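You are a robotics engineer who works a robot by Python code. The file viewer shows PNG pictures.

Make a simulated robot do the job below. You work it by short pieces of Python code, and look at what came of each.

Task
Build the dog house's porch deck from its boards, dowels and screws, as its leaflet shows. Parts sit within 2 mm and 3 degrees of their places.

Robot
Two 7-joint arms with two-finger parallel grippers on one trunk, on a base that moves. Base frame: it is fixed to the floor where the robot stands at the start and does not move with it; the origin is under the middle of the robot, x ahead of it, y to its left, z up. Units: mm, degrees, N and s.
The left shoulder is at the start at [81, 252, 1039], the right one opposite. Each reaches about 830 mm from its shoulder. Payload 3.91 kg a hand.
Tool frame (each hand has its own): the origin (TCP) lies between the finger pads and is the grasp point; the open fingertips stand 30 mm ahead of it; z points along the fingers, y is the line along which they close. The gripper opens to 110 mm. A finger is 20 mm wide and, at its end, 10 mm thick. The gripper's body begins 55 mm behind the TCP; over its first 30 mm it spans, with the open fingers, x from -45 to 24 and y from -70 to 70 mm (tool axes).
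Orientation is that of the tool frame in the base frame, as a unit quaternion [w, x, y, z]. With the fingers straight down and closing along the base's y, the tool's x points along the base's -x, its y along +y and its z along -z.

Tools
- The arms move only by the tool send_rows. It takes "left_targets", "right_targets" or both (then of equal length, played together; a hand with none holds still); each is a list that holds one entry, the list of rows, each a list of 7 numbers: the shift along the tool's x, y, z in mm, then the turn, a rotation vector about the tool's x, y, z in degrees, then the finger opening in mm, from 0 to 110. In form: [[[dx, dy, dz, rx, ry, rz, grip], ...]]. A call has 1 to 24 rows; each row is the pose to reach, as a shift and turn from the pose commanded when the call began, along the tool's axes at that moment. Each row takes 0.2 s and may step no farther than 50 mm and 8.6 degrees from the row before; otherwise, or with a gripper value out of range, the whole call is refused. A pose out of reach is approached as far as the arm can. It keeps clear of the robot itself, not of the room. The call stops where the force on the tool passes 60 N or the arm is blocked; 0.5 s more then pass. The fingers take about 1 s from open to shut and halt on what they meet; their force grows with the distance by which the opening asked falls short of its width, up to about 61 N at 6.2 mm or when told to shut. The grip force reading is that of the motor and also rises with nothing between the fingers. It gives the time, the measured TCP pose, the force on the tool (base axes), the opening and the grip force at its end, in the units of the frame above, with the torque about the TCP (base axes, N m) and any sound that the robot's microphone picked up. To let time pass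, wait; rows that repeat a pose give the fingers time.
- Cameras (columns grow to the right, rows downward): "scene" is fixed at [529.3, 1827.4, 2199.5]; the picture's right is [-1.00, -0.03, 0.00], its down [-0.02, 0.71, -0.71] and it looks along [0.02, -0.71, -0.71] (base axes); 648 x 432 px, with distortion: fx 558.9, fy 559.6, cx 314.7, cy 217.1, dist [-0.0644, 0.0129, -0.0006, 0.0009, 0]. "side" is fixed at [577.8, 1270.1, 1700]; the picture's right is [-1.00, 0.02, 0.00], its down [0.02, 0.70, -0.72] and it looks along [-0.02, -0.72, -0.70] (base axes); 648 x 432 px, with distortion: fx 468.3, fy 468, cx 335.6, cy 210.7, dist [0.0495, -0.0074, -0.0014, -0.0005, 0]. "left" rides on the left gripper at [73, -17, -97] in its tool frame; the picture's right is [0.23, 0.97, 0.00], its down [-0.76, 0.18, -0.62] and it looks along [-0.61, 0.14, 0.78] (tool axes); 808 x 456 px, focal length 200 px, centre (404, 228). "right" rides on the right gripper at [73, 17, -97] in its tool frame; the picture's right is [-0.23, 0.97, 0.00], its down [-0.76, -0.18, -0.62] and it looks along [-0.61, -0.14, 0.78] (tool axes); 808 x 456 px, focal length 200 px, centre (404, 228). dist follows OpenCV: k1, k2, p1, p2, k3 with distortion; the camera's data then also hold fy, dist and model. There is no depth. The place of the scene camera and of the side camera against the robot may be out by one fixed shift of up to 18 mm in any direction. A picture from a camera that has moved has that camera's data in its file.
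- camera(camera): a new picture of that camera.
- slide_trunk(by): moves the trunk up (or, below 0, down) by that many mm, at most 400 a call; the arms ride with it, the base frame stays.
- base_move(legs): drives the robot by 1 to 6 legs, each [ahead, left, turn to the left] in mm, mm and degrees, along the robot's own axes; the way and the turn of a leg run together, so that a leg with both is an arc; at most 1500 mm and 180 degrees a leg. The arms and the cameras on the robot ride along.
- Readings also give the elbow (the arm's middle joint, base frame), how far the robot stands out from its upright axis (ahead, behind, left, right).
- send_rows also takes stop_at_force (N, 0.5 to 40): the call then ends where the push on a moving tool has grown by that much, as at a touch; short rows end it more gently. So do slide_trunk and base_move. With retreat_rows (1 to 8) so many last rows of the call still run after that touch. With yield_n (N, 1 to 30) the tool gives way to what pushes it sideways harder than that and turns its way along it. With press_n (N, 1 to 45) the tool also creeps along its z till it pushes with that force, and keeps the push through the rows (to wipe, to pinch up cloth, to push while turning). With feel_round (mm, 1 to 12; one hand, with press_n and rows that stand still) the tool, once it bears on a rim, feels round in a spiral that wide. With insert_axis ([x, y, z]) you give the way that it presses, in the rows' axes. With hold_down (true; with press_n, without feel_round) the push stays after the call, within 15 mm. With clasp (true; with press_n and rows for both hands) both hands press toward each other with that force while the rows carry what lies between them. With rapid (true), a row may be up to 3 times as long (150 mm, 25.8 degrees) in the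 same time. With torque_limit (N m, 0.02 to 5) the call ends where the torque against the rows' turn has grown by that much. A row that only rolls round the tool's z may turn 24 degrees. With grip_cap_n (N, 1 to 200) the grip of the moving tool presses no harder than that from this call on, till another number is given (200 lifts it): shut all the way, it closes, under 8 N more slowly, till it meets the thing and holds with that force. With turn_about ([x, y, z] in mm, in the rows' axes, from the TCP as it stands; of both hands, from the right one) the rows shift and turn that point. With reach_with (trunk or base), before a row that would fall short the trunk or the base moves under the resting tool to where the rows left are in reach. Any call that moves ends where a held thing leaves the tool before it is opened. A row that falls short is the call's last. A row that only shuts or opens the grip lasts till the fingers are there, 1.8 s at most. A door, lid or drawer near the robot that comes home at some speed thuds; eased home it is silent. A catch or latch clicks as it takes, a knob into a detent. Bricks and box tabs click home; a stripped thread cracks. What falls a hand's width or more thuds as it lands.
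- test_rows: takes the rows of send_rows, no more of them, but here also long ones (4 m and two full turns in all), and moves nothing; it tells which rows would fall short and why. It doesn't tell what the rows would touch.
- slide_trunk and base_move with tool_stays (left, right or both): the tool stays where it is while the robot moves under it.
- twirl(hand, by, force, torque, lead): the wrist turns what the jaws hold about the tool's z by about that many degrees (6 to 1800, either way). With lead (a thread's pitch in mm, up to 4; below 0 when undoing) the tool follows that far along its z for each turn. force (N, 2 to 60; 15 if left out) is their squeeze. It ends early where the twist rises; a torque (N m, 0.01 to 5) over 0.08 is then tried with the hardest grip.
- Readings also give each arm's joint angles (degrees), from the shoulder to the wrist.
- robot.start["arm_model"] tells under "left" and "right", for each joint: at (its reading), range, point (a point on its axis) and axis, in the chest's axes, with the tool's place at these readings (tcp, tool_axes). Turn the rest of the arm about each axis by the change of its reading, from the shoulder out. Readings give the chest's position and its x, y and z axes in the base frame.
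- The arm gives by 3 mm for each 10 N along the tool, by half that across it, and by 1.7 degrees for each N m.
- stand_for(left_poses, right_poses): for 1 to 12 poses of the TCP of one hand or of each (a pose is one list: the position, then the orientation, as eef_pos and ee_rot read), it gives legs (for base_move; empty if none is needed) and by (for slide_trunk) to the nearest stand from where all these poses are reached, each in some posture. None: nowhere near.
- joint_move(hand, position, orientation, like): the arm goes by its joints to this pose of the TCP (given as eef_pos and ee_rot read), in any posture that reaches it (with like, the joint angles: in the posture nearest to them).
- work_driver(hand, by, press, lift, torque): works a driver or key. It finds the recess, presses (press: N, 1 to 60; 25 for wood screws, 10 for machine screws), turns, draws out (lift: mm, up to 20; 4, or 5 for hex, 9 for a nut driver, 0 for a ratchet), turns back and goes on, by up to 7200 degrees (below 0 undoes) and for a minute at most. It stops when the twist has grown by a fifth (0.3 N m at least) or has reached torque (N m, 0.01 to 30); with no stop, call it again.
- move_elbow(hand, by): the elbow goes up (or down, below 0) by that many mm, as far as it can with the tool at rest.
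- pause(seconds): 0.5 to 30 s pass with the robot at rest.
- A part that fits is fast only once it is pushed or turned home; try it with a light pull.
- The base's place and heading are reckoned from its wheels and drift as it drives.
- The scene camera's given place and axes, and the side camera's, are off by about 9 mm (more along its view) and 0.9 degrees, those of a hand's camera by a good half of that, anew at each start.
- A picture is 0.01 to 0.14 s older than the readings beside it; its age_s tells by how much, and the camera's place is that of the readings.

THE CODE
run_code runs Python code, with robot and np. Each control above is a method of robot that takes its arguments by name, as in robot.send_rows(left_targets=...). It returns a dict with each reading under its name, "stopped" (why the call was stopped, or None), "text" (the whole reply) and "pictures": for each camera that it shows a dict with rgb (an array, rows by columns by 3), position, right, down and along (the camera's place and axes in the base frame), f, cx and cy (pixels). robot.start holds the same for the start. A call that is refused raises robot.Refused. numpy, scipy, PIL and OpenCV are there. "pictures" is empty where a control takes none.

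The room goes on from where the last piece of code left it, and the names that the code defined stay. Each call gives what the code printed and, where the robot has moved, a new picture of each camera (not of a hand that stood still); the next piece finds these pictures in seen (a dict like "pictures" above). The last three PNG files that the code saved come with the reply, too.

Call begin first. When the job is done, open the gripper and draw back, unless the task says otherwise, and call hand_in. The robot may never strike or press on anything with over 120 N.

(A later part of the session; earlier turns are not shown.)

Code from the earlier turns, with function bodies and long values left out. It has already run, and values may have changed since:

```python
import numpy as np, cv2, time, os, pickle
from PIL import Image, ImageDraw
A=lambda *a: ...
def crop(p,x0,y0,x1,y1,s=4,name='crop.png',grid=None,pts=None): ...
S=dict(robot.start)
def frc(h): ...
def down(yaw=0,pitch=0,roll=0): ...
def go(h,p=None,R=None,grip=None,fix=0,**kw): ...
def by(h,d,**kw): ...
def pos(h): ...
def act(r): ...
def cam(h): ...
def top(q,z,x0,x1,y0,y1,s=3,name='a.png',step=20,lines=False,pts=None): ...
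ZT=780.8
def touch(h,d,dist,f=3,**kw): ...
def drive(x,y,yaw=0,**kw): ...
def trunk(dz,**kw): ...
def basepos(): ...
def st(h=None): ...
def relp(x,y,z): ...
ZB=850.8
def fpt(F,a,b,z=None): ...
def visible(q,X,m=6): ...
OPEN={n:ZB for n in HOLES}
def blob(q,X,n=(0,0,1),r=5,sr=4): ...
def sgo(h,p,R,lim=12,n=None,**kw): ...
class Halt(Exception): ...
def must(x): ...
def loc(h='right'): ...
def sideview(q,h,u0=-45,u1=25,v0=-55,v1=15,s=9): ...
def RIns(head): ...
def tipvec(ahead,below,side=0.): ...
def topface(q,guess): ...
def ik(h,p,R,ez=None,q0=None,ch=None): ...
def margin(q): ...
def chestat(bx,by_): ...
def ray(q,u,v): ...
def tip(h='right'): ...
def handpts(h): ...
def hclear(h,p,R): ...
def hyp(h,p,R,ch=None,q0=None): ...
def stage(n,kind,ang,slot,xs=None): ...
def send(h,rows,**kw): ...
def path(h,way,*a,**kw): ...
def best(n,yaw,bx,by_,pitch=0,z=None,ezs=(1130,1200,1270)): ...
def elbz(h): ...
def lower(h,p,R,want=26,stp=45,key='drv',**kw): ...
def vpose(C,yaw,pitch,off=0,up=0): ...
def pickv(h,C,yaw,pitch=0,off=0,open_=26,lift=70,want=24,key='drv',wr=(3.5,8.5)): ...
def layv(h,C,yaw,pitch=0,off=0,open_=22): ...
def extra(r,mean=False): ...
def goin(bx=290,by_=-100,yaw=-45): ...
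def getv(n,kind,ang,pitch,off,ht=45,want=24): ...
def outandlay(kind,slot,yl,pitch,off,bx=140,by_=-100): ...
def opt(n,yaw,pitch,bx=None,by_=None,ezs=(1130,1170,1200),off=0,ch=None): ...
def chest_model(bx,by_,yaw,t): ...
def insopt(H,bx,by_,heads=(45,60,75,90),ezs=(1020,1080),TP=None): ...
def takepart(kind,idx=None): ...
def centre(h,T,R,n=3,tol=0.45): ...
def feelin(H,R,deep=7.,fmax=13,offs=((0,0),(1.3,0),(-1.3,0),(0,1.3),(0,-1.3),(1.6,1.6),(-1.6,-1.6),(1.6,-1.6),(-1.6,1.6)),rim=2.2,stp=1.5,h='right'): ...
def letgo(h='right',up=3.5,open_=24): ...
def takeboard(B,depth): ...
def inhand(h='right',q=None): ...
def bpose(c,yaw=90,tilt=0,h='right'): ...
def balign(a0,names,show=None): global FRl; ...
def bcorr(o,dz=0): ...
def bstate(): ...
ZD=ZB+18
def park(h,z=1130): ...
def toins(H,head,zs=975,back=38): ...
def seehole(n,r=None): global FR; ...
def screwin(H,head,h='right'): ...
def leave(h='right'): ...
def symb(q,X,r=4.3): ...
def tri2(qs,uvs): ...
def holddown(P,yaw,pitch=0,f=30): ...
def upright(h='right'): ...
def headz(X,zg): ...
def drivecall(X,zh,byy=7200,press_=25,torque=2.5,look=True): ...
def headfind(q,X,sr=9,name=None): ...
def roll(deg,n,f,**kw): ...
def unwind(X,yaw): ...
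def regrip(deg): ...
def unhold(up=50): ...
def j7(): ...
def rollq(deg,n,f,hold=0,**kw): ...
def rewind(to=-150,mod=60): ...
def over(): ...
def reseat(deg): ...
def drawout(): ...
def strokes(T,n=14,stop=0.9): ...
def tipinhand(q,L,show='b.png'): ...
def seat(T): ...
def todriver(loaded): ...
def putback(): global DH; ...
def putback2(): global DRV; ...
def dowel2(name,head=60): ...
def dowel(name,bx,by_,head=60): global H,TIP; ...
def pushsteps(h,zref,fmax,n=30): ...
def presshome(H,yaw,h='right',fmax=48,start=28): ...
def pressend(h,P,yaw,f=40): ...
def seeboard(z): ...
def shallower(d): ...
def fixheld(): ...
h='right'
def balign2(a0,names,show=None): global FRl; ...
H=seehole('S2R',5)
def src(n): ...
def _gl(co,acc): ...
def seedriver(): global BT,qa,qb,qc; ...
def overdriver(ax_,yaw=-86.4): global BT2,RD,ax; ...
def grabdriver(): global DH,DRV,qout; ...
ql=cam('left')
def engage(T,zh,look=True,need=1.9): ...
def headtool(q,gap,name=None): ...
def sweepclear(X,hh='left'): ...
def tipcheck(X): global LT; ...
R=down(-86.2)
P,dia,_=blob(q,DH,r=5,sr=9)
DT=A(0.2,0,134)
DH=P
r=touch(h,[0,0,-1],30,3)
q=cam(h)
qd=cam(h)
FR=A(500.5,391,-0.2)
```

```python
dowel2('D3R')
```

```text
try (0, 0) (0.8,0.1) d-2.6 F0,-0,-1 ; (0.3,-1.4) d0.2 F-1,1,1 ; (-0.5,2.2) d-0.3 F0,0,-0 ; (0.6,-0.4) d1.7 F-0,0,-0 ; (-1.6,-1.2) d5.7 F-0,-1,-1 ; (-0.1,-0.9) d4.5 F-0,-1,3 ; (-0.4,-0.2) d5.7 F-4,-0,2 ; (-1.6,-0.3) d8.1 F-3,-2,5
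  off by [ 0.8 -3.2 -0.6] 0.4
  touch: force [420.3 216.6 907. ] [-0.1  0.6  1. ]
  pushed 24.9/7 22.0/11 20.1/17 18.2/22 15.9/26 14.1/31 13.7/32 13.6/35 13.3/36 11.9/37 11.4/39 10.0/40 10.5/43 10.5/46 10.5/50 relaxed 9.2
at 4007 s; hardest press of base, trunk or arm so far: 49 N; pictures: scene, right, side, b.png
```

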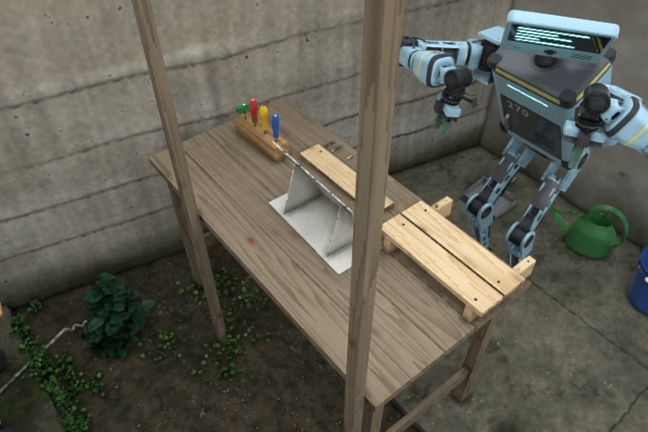

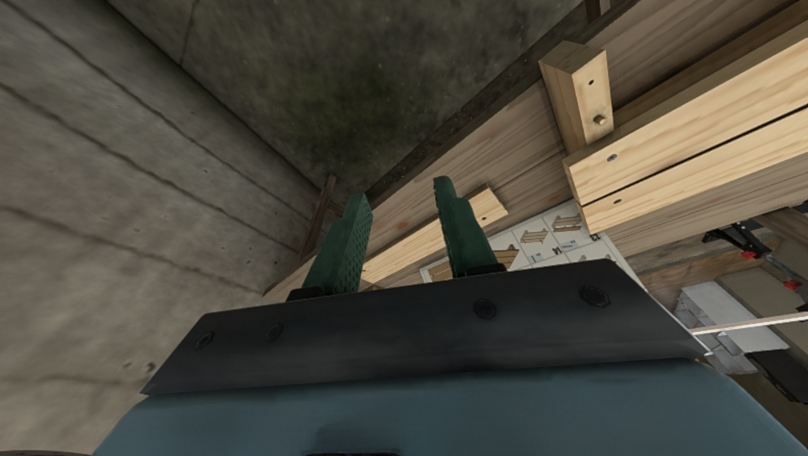

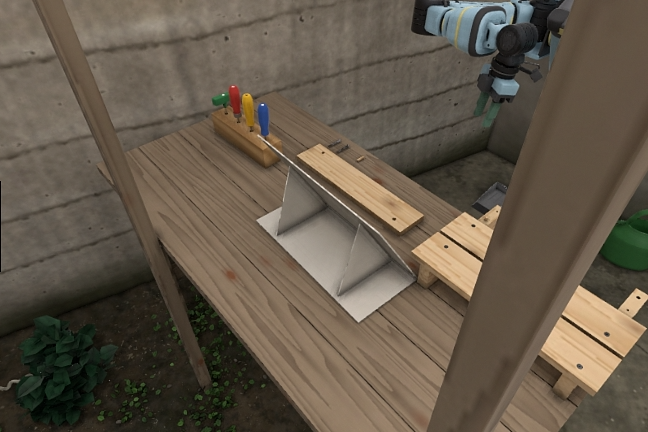

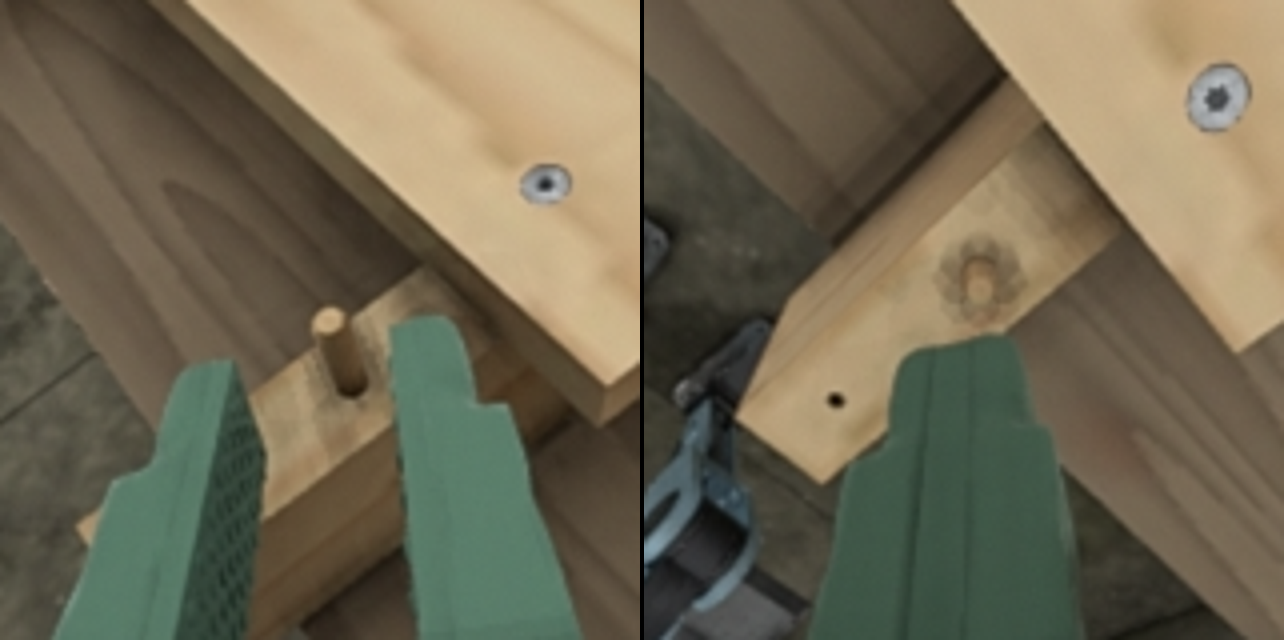

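```python
dowel('D3L',-205,500)
```

```text
base [-18.9 -94.9   0.2] None
  dowel at [ 424.4 -232.6  784.8] dir -179.7 score 0.74
  touch: force [ 405.9 -233.2  810.4] [-0.4  0.4  0.3]
  ahead 18.6 side 0.9 dz -0.6
  width 6.0 6.0
  base [-205.3  484.7    0.5] None
  hole D3L [375.  568.8 850.8] dia 7.1 was [375.2 568.2 850.8]
  frame [502.97 392.8   -0.02] D3L(-0.0,-0.0) S3L(0.0,0.0)
R p [336.7 502.5 894.7] z [ 0.435  0.749 -0.499] y [ 0.866 -0.501  0.003] w 6.0 F [-0.2  0.6 -0.9] T [0.03 0.04 0.02] j [  92   33  -80  106 -131   33   21] elb [132.  78. 994.]
at 4042 s; hardest press of base, trunk or arm so far: 49 N; pictures: scene, right, left, side, a.png
```

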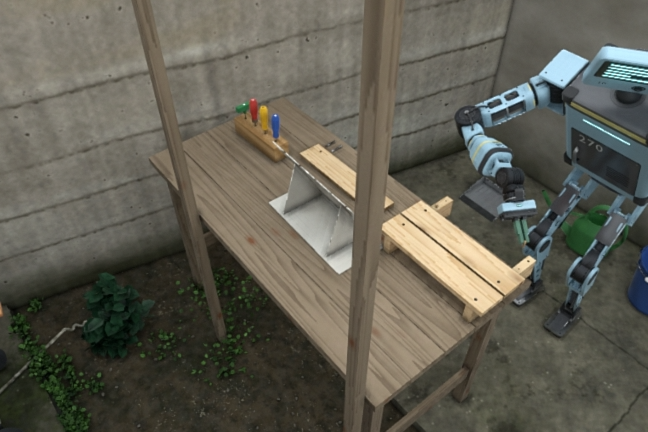

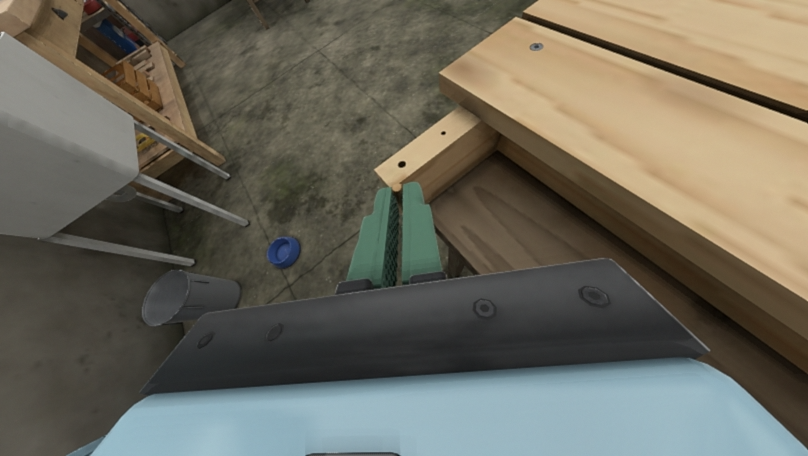

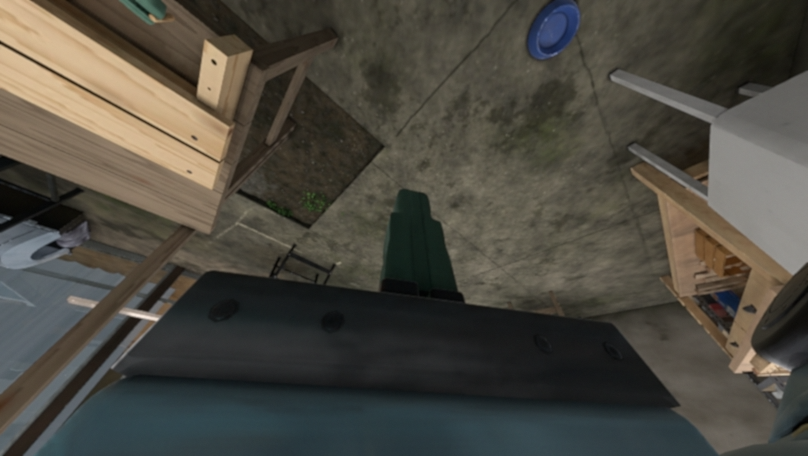

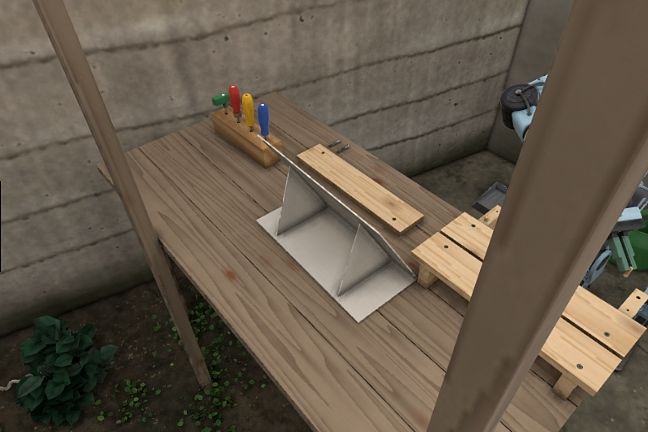

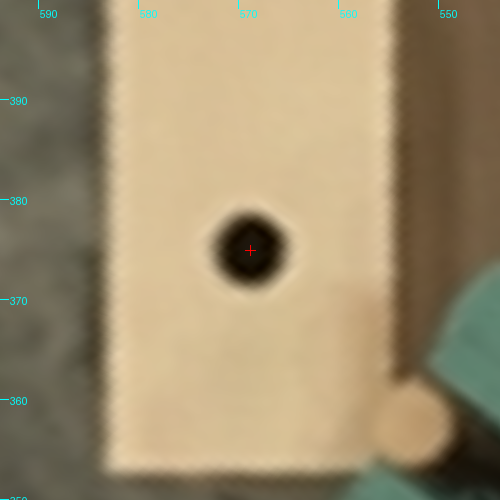

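```python
top(cam(h),ZT,340,440,480,620,6,'a.png',10,True)
R=RIns(60); must(feelin(H,R)); Hin=tip(h).copy(); Hin[2]=ZB; letgo(); q=cam(h); crop(q,320,100,480,260,4,'b.png')
```

```text
try (0, 0) (-1.7,-0.5) d-2.0 F-1,0,-1 ; (1.1,-0.4) d1.0 F-1,-0,-0 ; (-0.8,0.5) d1.4 F-0,-0,1 ; (-0.8,0.1) d4.3 F-1,2,0 ; (1.0,0.4) d4.5 F-1,-0,1 ; (-1.3,1.0) d5.9 F-2,-2,4 ; (-1.0,-0.0) d5.6 F-2,-2,4 ; (0.6,1.1) d7.8 F-2,-1,6
at 4056 s; hardest press of base, trunk or arm so far: 49 N; pictures: scene, right, side, a.png, b.png
```

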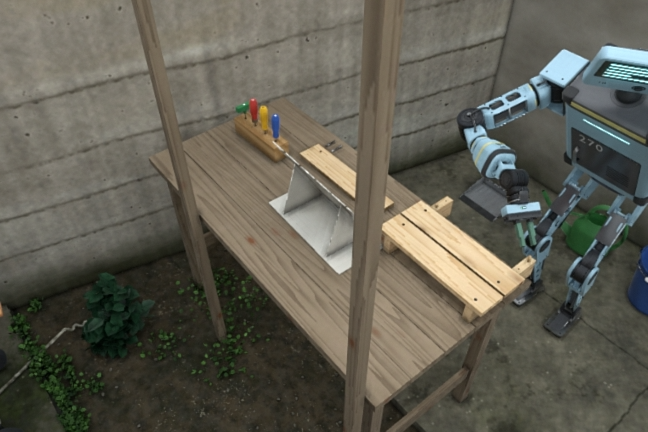

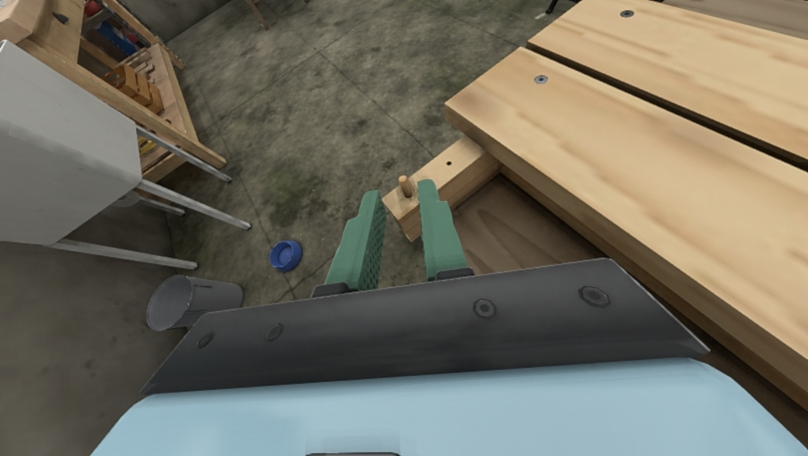

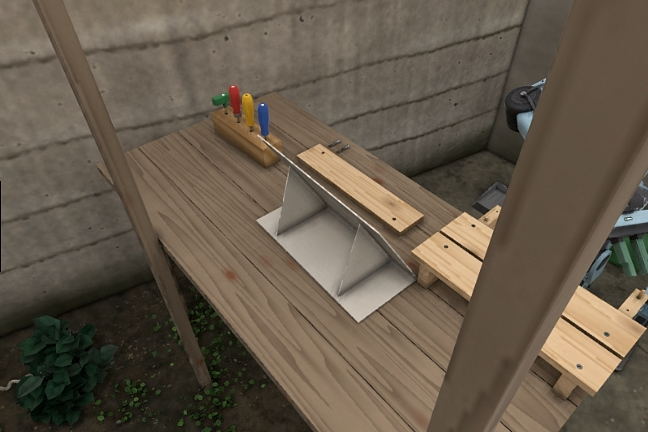

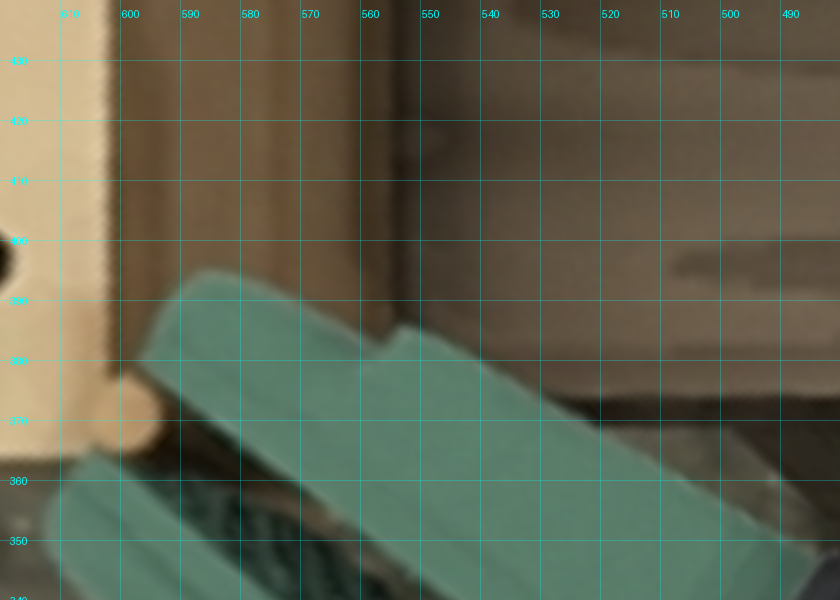

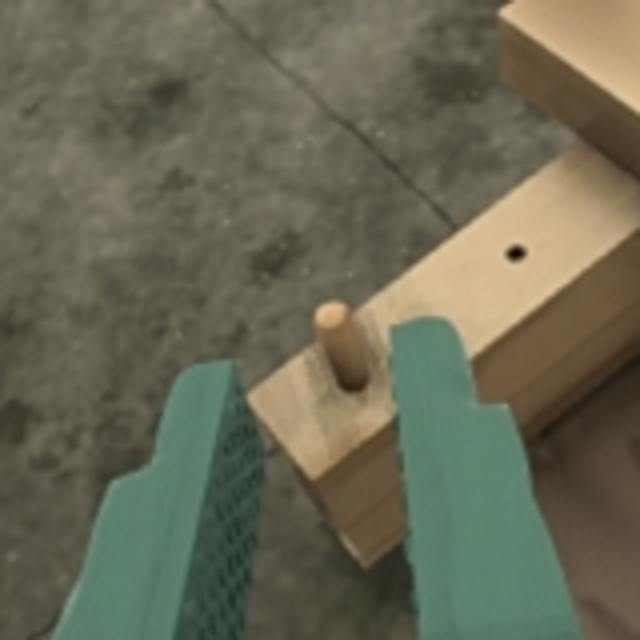

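```python
presshome((H+Hin)/2,60-180); OPEN.pop('D3L'); q=cam(h); crop(q,320,100,480,260,4,'b.png'); print(frc(h))
p=pos(h); must(sgo(h,[p[0],p[1],1000],down(-80))); must(sgo(h,relp(420,-150,1020),down(-30,10),grip=44))
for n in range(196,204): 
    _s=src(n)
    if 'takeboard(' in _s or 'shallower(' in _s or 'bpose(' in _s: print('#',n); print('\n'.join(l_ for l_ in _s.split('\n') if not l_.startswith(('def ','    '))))
```

```text
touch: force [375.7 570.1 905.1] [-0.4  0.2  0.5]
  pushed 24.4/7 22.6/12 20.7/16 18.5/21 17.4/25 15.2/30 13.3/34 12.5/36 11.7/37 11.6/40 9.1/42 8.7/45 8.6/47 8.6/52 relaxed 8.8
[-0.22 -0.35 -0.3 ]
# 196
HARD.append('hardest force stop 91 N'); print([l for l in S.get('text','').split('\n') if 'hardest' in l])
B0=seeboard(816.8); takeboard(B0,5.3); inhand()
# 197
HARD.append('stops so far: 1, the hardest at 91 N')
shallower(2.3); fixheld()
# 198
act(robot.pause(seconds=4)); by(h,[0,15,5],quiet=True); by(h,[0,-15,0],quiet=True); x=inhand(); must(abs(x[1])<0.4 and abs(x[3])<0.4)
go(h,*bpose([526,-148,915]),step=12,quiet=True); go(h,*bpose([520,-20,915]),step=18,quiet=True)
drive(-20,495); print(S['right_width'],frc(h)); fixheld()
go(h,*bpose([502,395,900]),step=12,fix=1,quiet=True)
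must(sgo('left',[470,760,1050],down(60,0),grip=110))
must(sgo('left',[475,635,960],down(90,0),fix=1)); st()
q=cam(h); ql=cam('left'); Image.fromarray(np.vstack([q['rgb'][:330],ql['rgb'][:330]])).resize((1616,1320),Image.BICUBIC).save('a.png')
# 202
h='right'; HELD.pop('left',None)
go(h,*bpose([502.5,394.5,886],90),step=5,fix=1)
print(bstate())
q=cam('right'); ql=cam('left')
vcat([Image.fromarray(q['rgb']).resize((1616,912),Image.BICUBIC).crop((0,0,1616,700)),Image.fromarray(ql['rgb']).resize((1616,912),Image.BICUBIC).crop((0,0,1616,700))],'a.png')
at 4079 s; hardest press of base, trunk or arm so far: 49 N; pictures: scene, right, side, b.png
```

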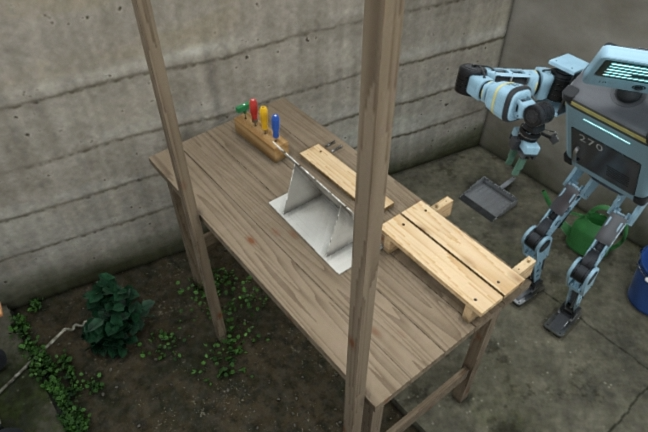

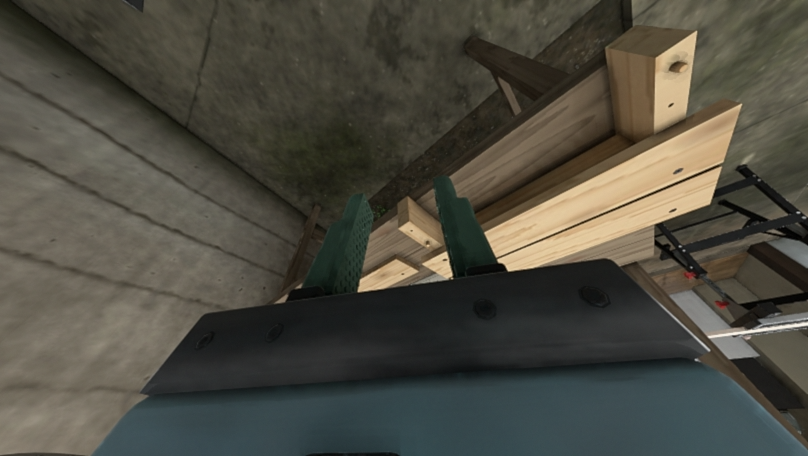

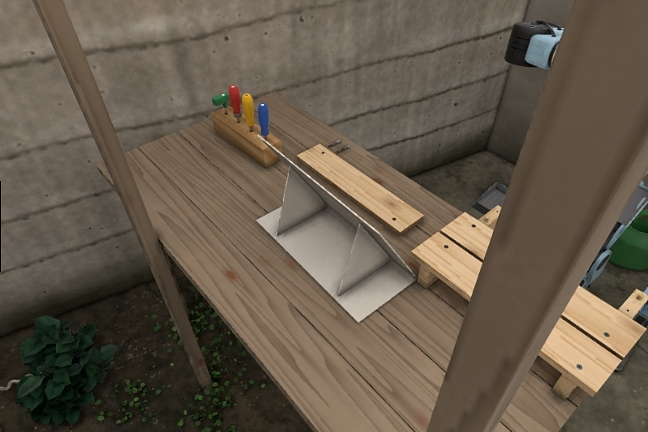

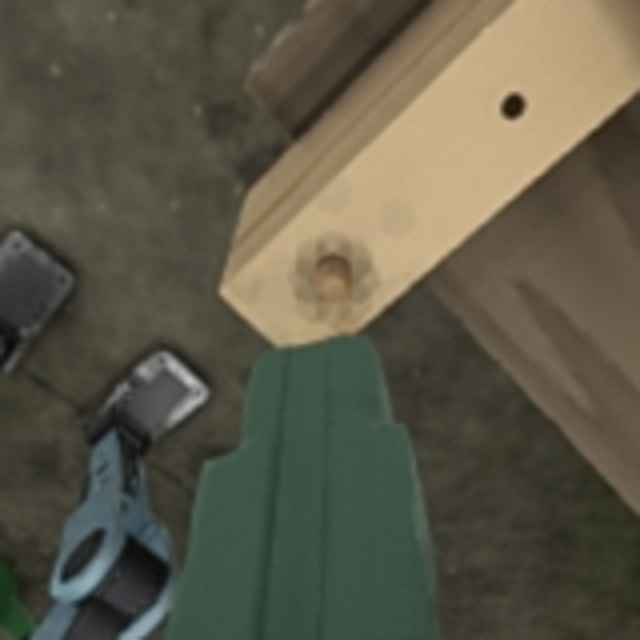

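```python
B0=seeboard(798.8)
```

```text
base [24.4 81.1  0.6] None
  localize n 51 shift [-6.88 -7.37 -0.48  0.6 ] med 0.09
fit [ 524.57 -147.79  798.8    90.01  440.     95.  ] n 260 med 0.18 inl 1.0
  screw hole 176 -24 [0.2 0.1 0. ] 9.8
  screw hole -176 24 [0.1 0.3 0. ] 9.3
  screw hole -176 24 [-0.1 -0.4  0. ] 9.7
at 4097 s; hardest press of base, trunk or arm so far: 49 N; pictures: scene, right, left, side, a.png
```

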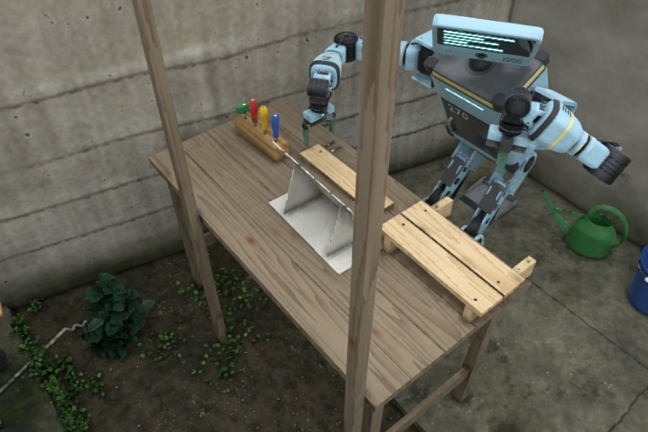

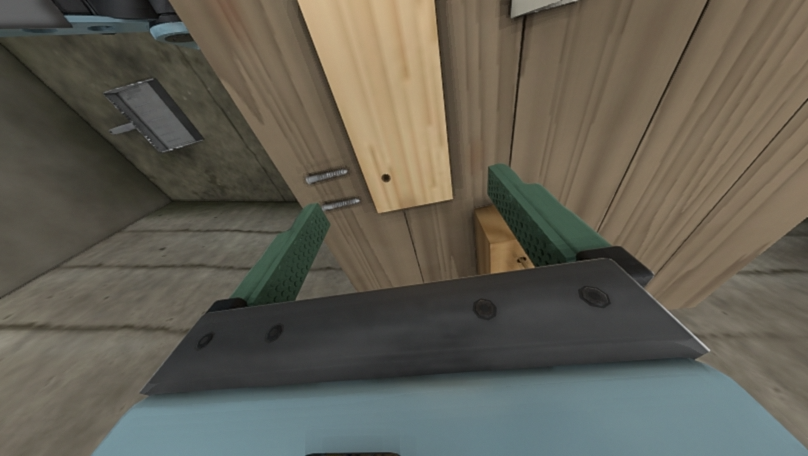

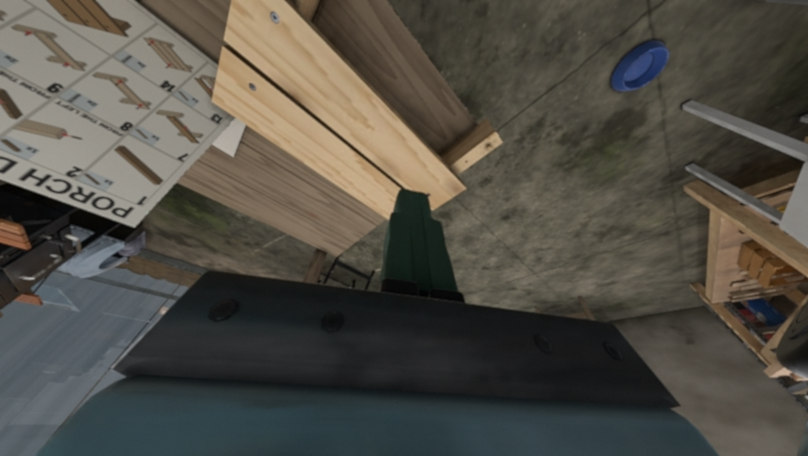

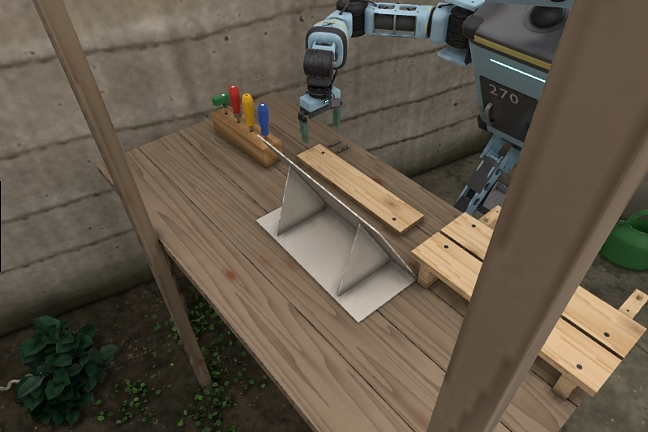

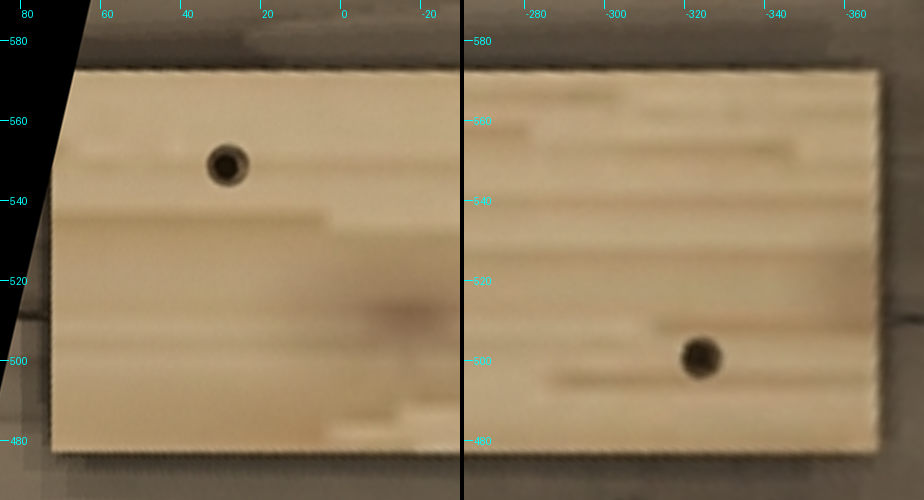

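```python
takeboard(B0,4.3); fixheld()
```

```text
touch: force [ 525.1 -147.8  827.8] [0.4 0.2 0.6]
  top 798.3
fit [ 523.96 -147.79  798.8    90.41  440.     95.  ] n 53 med 0.36 inl 0.91
  before [-0.6  0.3  0.5] [-0.08  0.07 -0.02]
  after [-0.3  0.2  0.5] [-0.05 -0.07 -0.07] w 94.4 [-0.5  1.2  0. ] [-0.16  0.15 -0.04]
fit [ 523.66 -147.79  798.8    90.08  440.     95.  ] n 40 med 0.04 inl 1.0
  held [-0.1  0.  25.7] [-0.05 -0.07 -0.4 ]
  lifted w 94.4 [ 0.5  0.9 -3.6] [ 0.01 -0.03  0.04]
fit [ 0.   -0.41 -0.02  0.02] n 90 med 0.03 inl 1.0
  depth 4.2
at 4110 s; hardest press of base, trunk or arm so far: 49 N; pictures: scene, right, side
```

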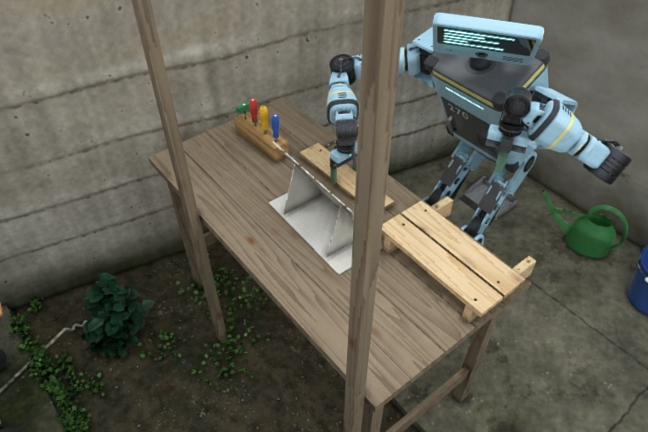

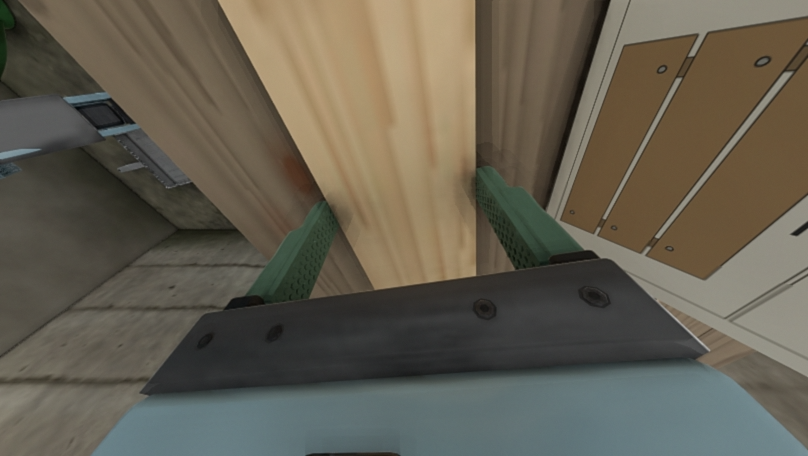

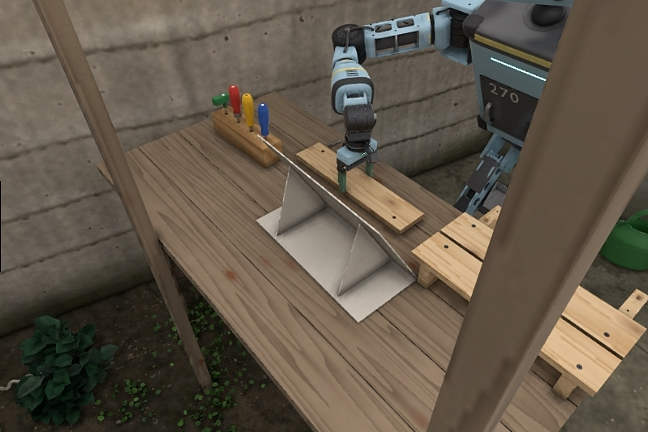

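```python
act(robot.pause(seconds=4)); by(h,[0,15,5],quiet=True); by(h,[0,-15,0],quiet=True); x=inhand(); must(abs(x[1])<0.4 and abs(x[3])<0.4)
go(h,*bpose([524,-148,912]),step=12,quiet=True); go(h,*bpose([520,-20,912]),step=18,quiet=True)
b=basepos(); drive(b[0],495); print(S['right_width'],frc(h)); fixheld()
drive(-115,495); fixheld()
FR=A(502,392,-0.1)
go(h,*bpose([398,392,898]),step=12,fix=1,quiet=True)
must(sgo('left',[370,760,1050],down(60,0),grip=110))
must(sgo('left',[385,622,965],down(90,0),fix=1)); st()
q=cam(h); ql=cam('left'); Image.fromarray(np.vstack([q['rgb'][:330],ql['rgb'][:330]])).resize((1616,1320),Image.BICUBIC).save('a.png')
```

```text
fit [ 0.01  0.04  0.   -0.01] n 90 med 0.04 inl 1.0
  base [  7.8 488.5   0.1] None
94.4 [-0.06  0.5  -3.4 ]
fit [-0.07  0.27  0.05  0.05] n 89 med 0.04 inl 1.0
  depth 4.0
  base [-113.6  492.5    0.1] None
fit [ 0.01 -0.1  -0.02 -0.04] n 77 med 0.05 inl 1.0
  depth 4.1
  too close, halted [ 323.  788. 1103.] {'wall': 1338, 'leaf': 689, 'drv': 1177, 'post': 663, 'tab': 366}
Traceback (most recent call last):
  File "code247", line 7, in <module>
    must(sgo('left',[370,760,1050],down(60,0),grip=110))
    ~~~~^^^^^^^^^^^^^^^^^^^^^^^^^^^^^^^^^^^^^^^^^^^^^^^^
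  File "code92", line 29, in must
    if not x: raise Halt()
              ^^^^^^^^^^^^
Halt
at 4128 s; hardest press of base, trunk or arm so far: 49 N; pictures: scene, right, left, side
```

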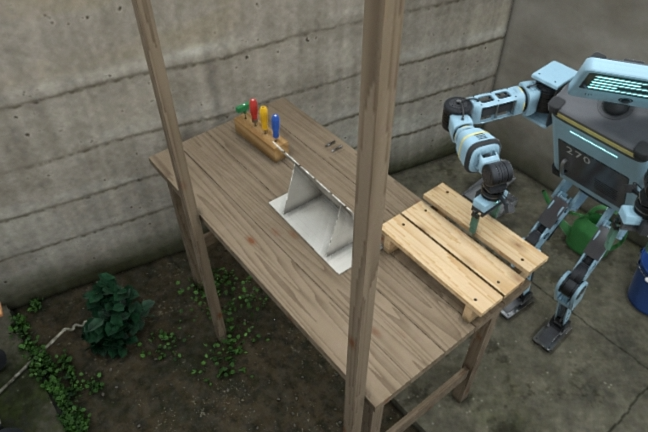

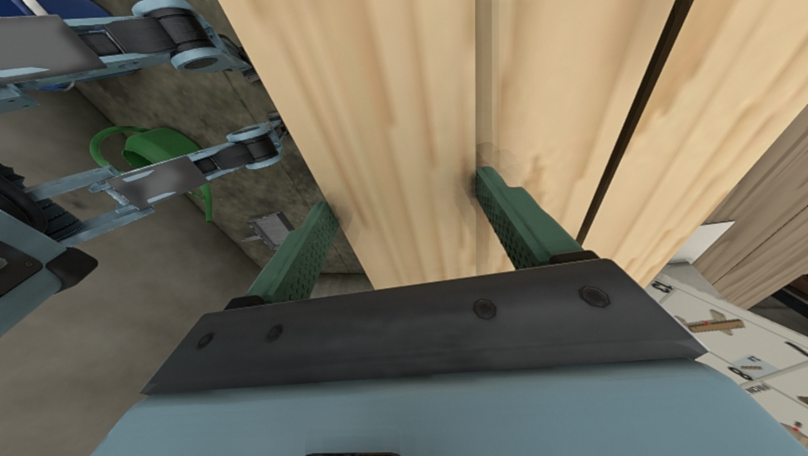

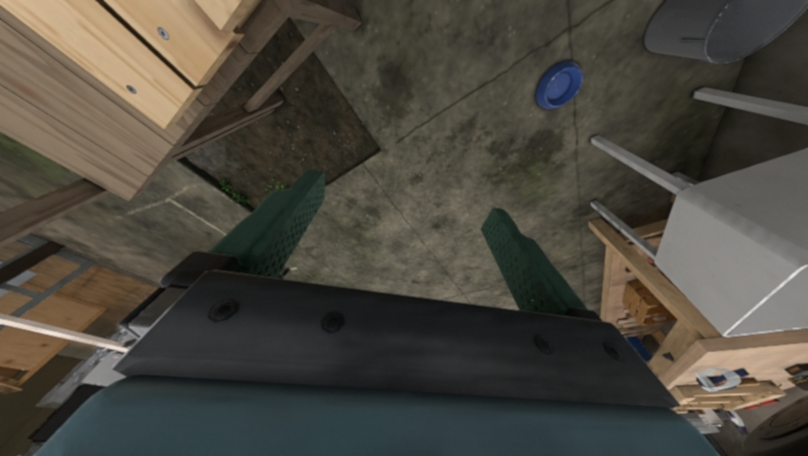

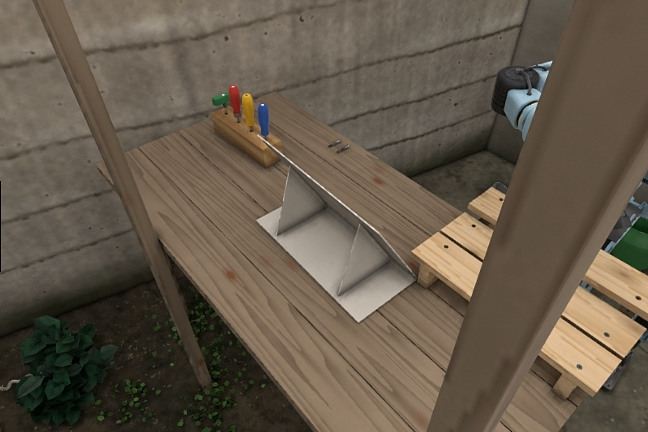

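```python
must(sgo('left',[370,760,1050],down(60,0),grip=110))
must(sgo('left',[395,622,965],down(90,0),fix=1))
ql=cam('left'); out=[]
for n,a in (('S2L',24),('S1L',128)):
    X=fpt(FR,a,176,ZD)
    if visible(ql,X): print(n,X.round(1)); P,P2,_=headfind(ql,X,sr=9); out.append(P-X)
FRl=FR+A(*out[0][:2],0); print(FRl)
top(ql,ZD,340,670,520,640,3,'b.png',20,True)
q=cam(h); Image.fromarray(np.vstack([q['rgb'][:330],ql['rgb'][:330]])).resize((1616,1320),Image.BICUBIC).save('a.png')
```

```text
S2L [526.3 568.  868.8]
  head ring [523.2 565.8 868.8] recess [523.4 565.8 868.8] score 0.95
[498.9 389.8  -0.1]
at 4131 s; hardest press of base, trunk or arm so far: 49 N; pictures: scene, left, side, b.png, a.png
```

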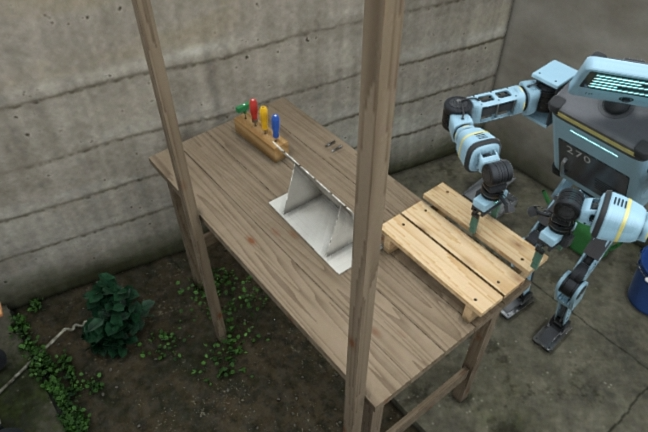

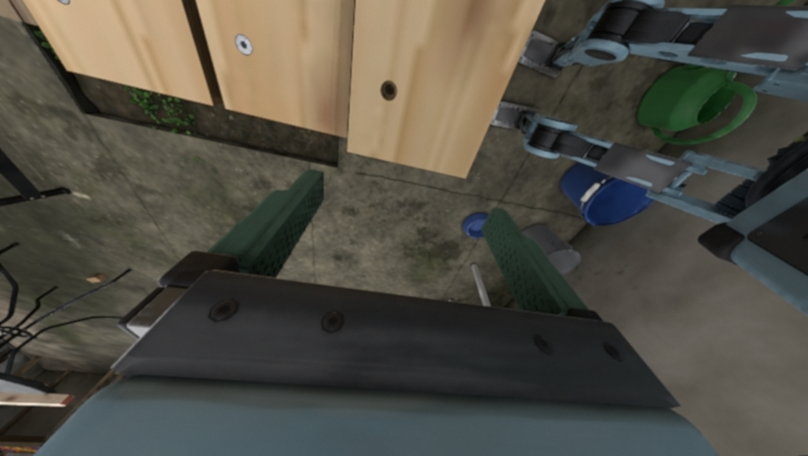

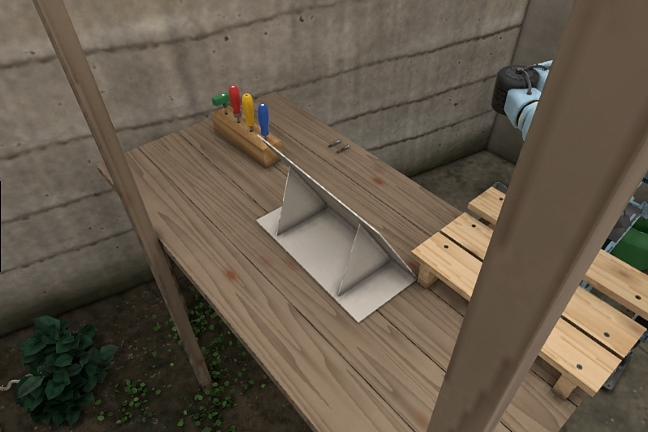

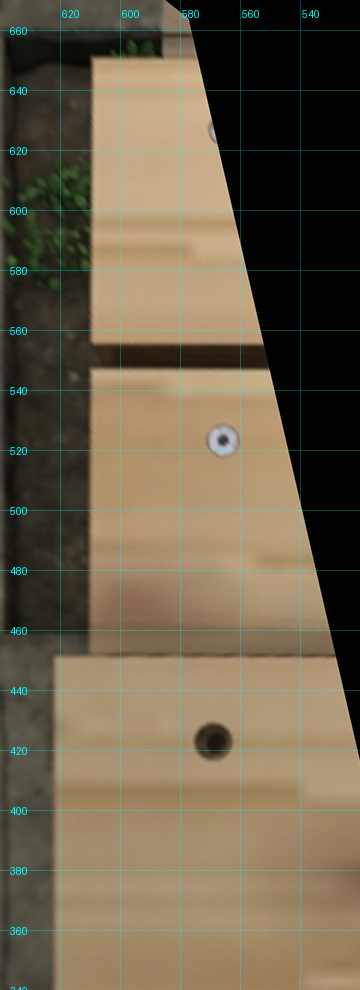

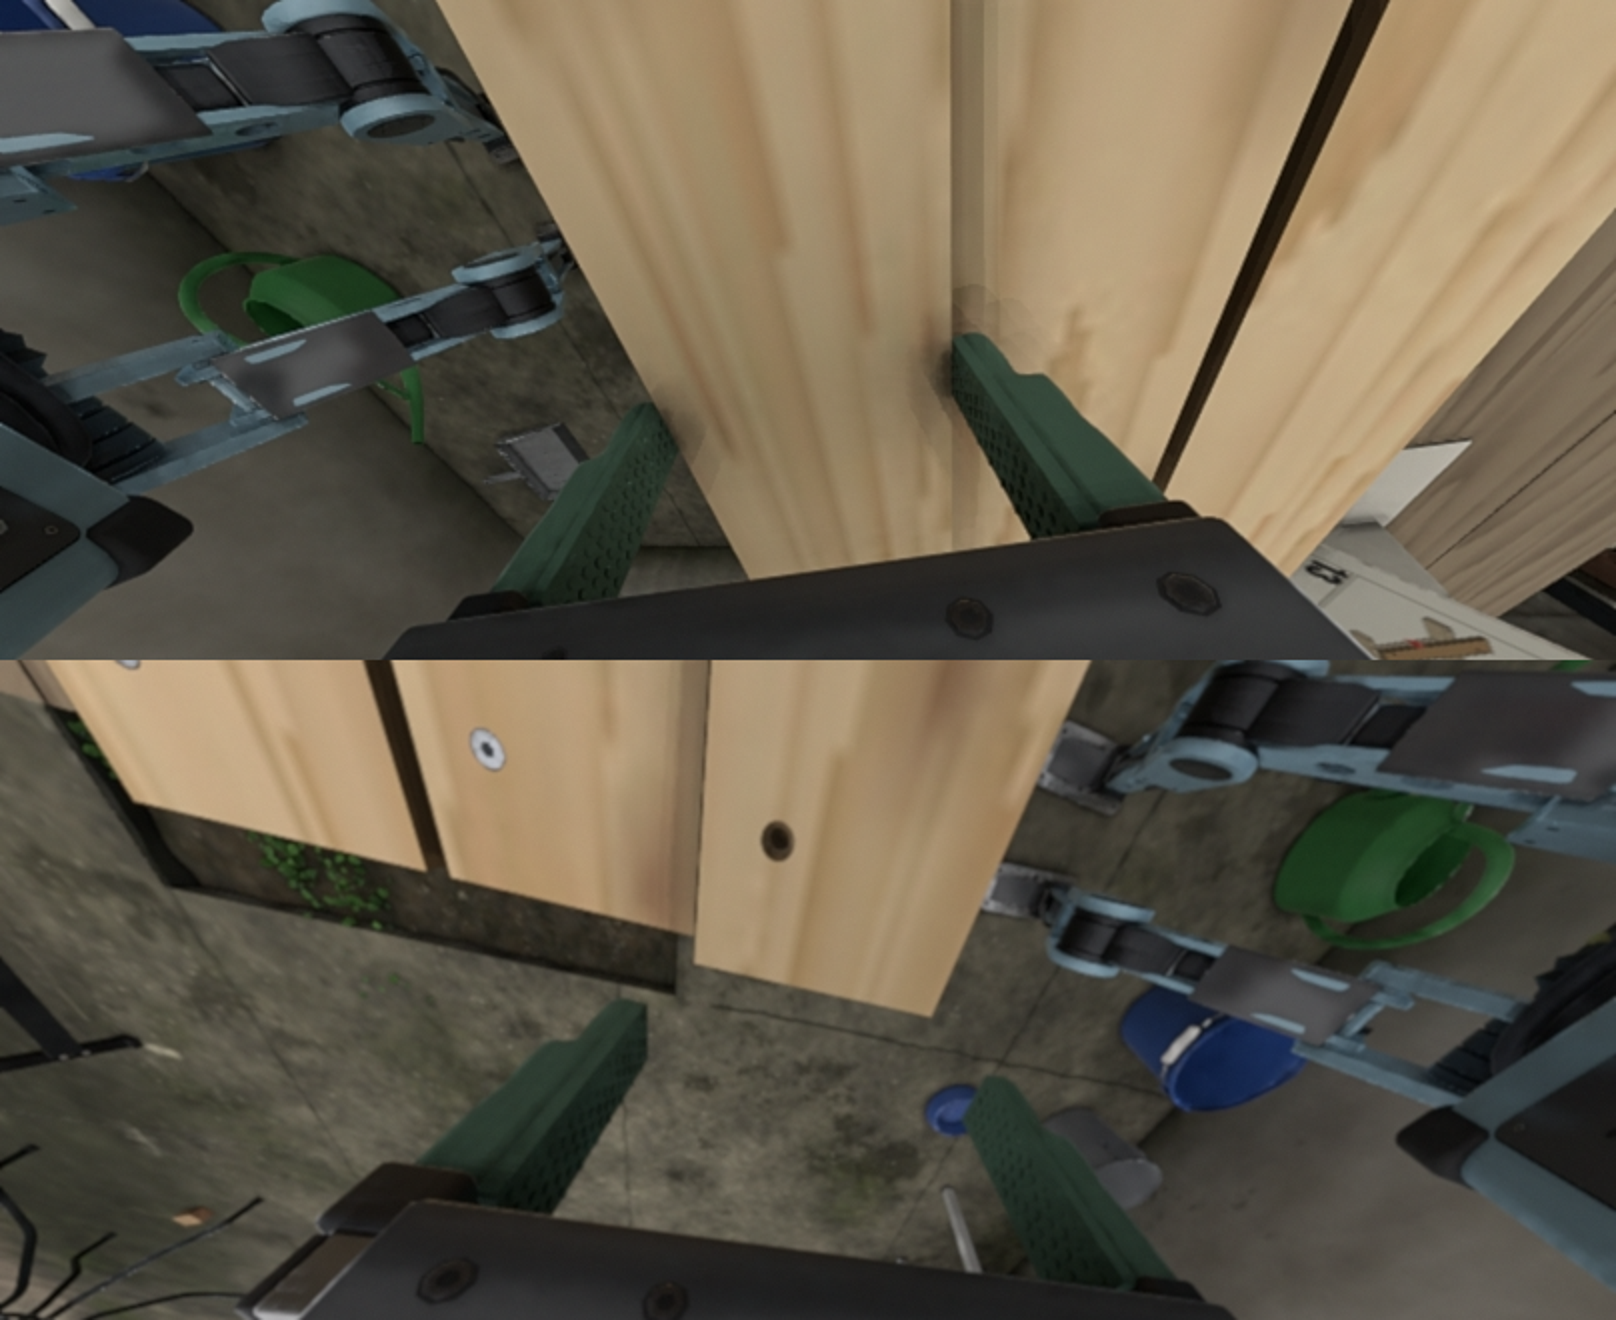

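```python
go(h,*bpose([395.3,390,884.5],89.9),step=5,fix=1); print(bstate())
o=balign2(-104,None,show='a.png')
```

```text
z 885.8 L 886.1 R 885.4 yaw 89.95 xy 395.6 389.2 F -0.5 -0.3 -3.7 T 0.03 -0.01 0.05
  left cam: neighbour frame [498.82 389.87  -0.33 868.8 ] holes frame [498.82 389.87  -0.33]  at left end: [395.84 566.48] [395.84 566.48]
  left cam: end off [-0.56 -0.78] (fixed z [-0.43 -0.31] ) z 886.9 pose z 885.5 hole [-0.24 -0.11] 10.2 yaw rel 0.49
  right cam: {'nfar': [546.68, -0.09], 'nnear': [451.74, -0.27], 'hfar': [443.24, 0.02], 'hnear': [348.08, 0.13]} pose [395.51 389.67 884.86] 90.02
  right cam: centre dx 0.45 by the gap 0.5 yaw rel 0.25 by the gap 0.29
at 4133 s; hardest press of base, trunk or arm so far: 49 N; pictures: scene, right, side, a.png
```

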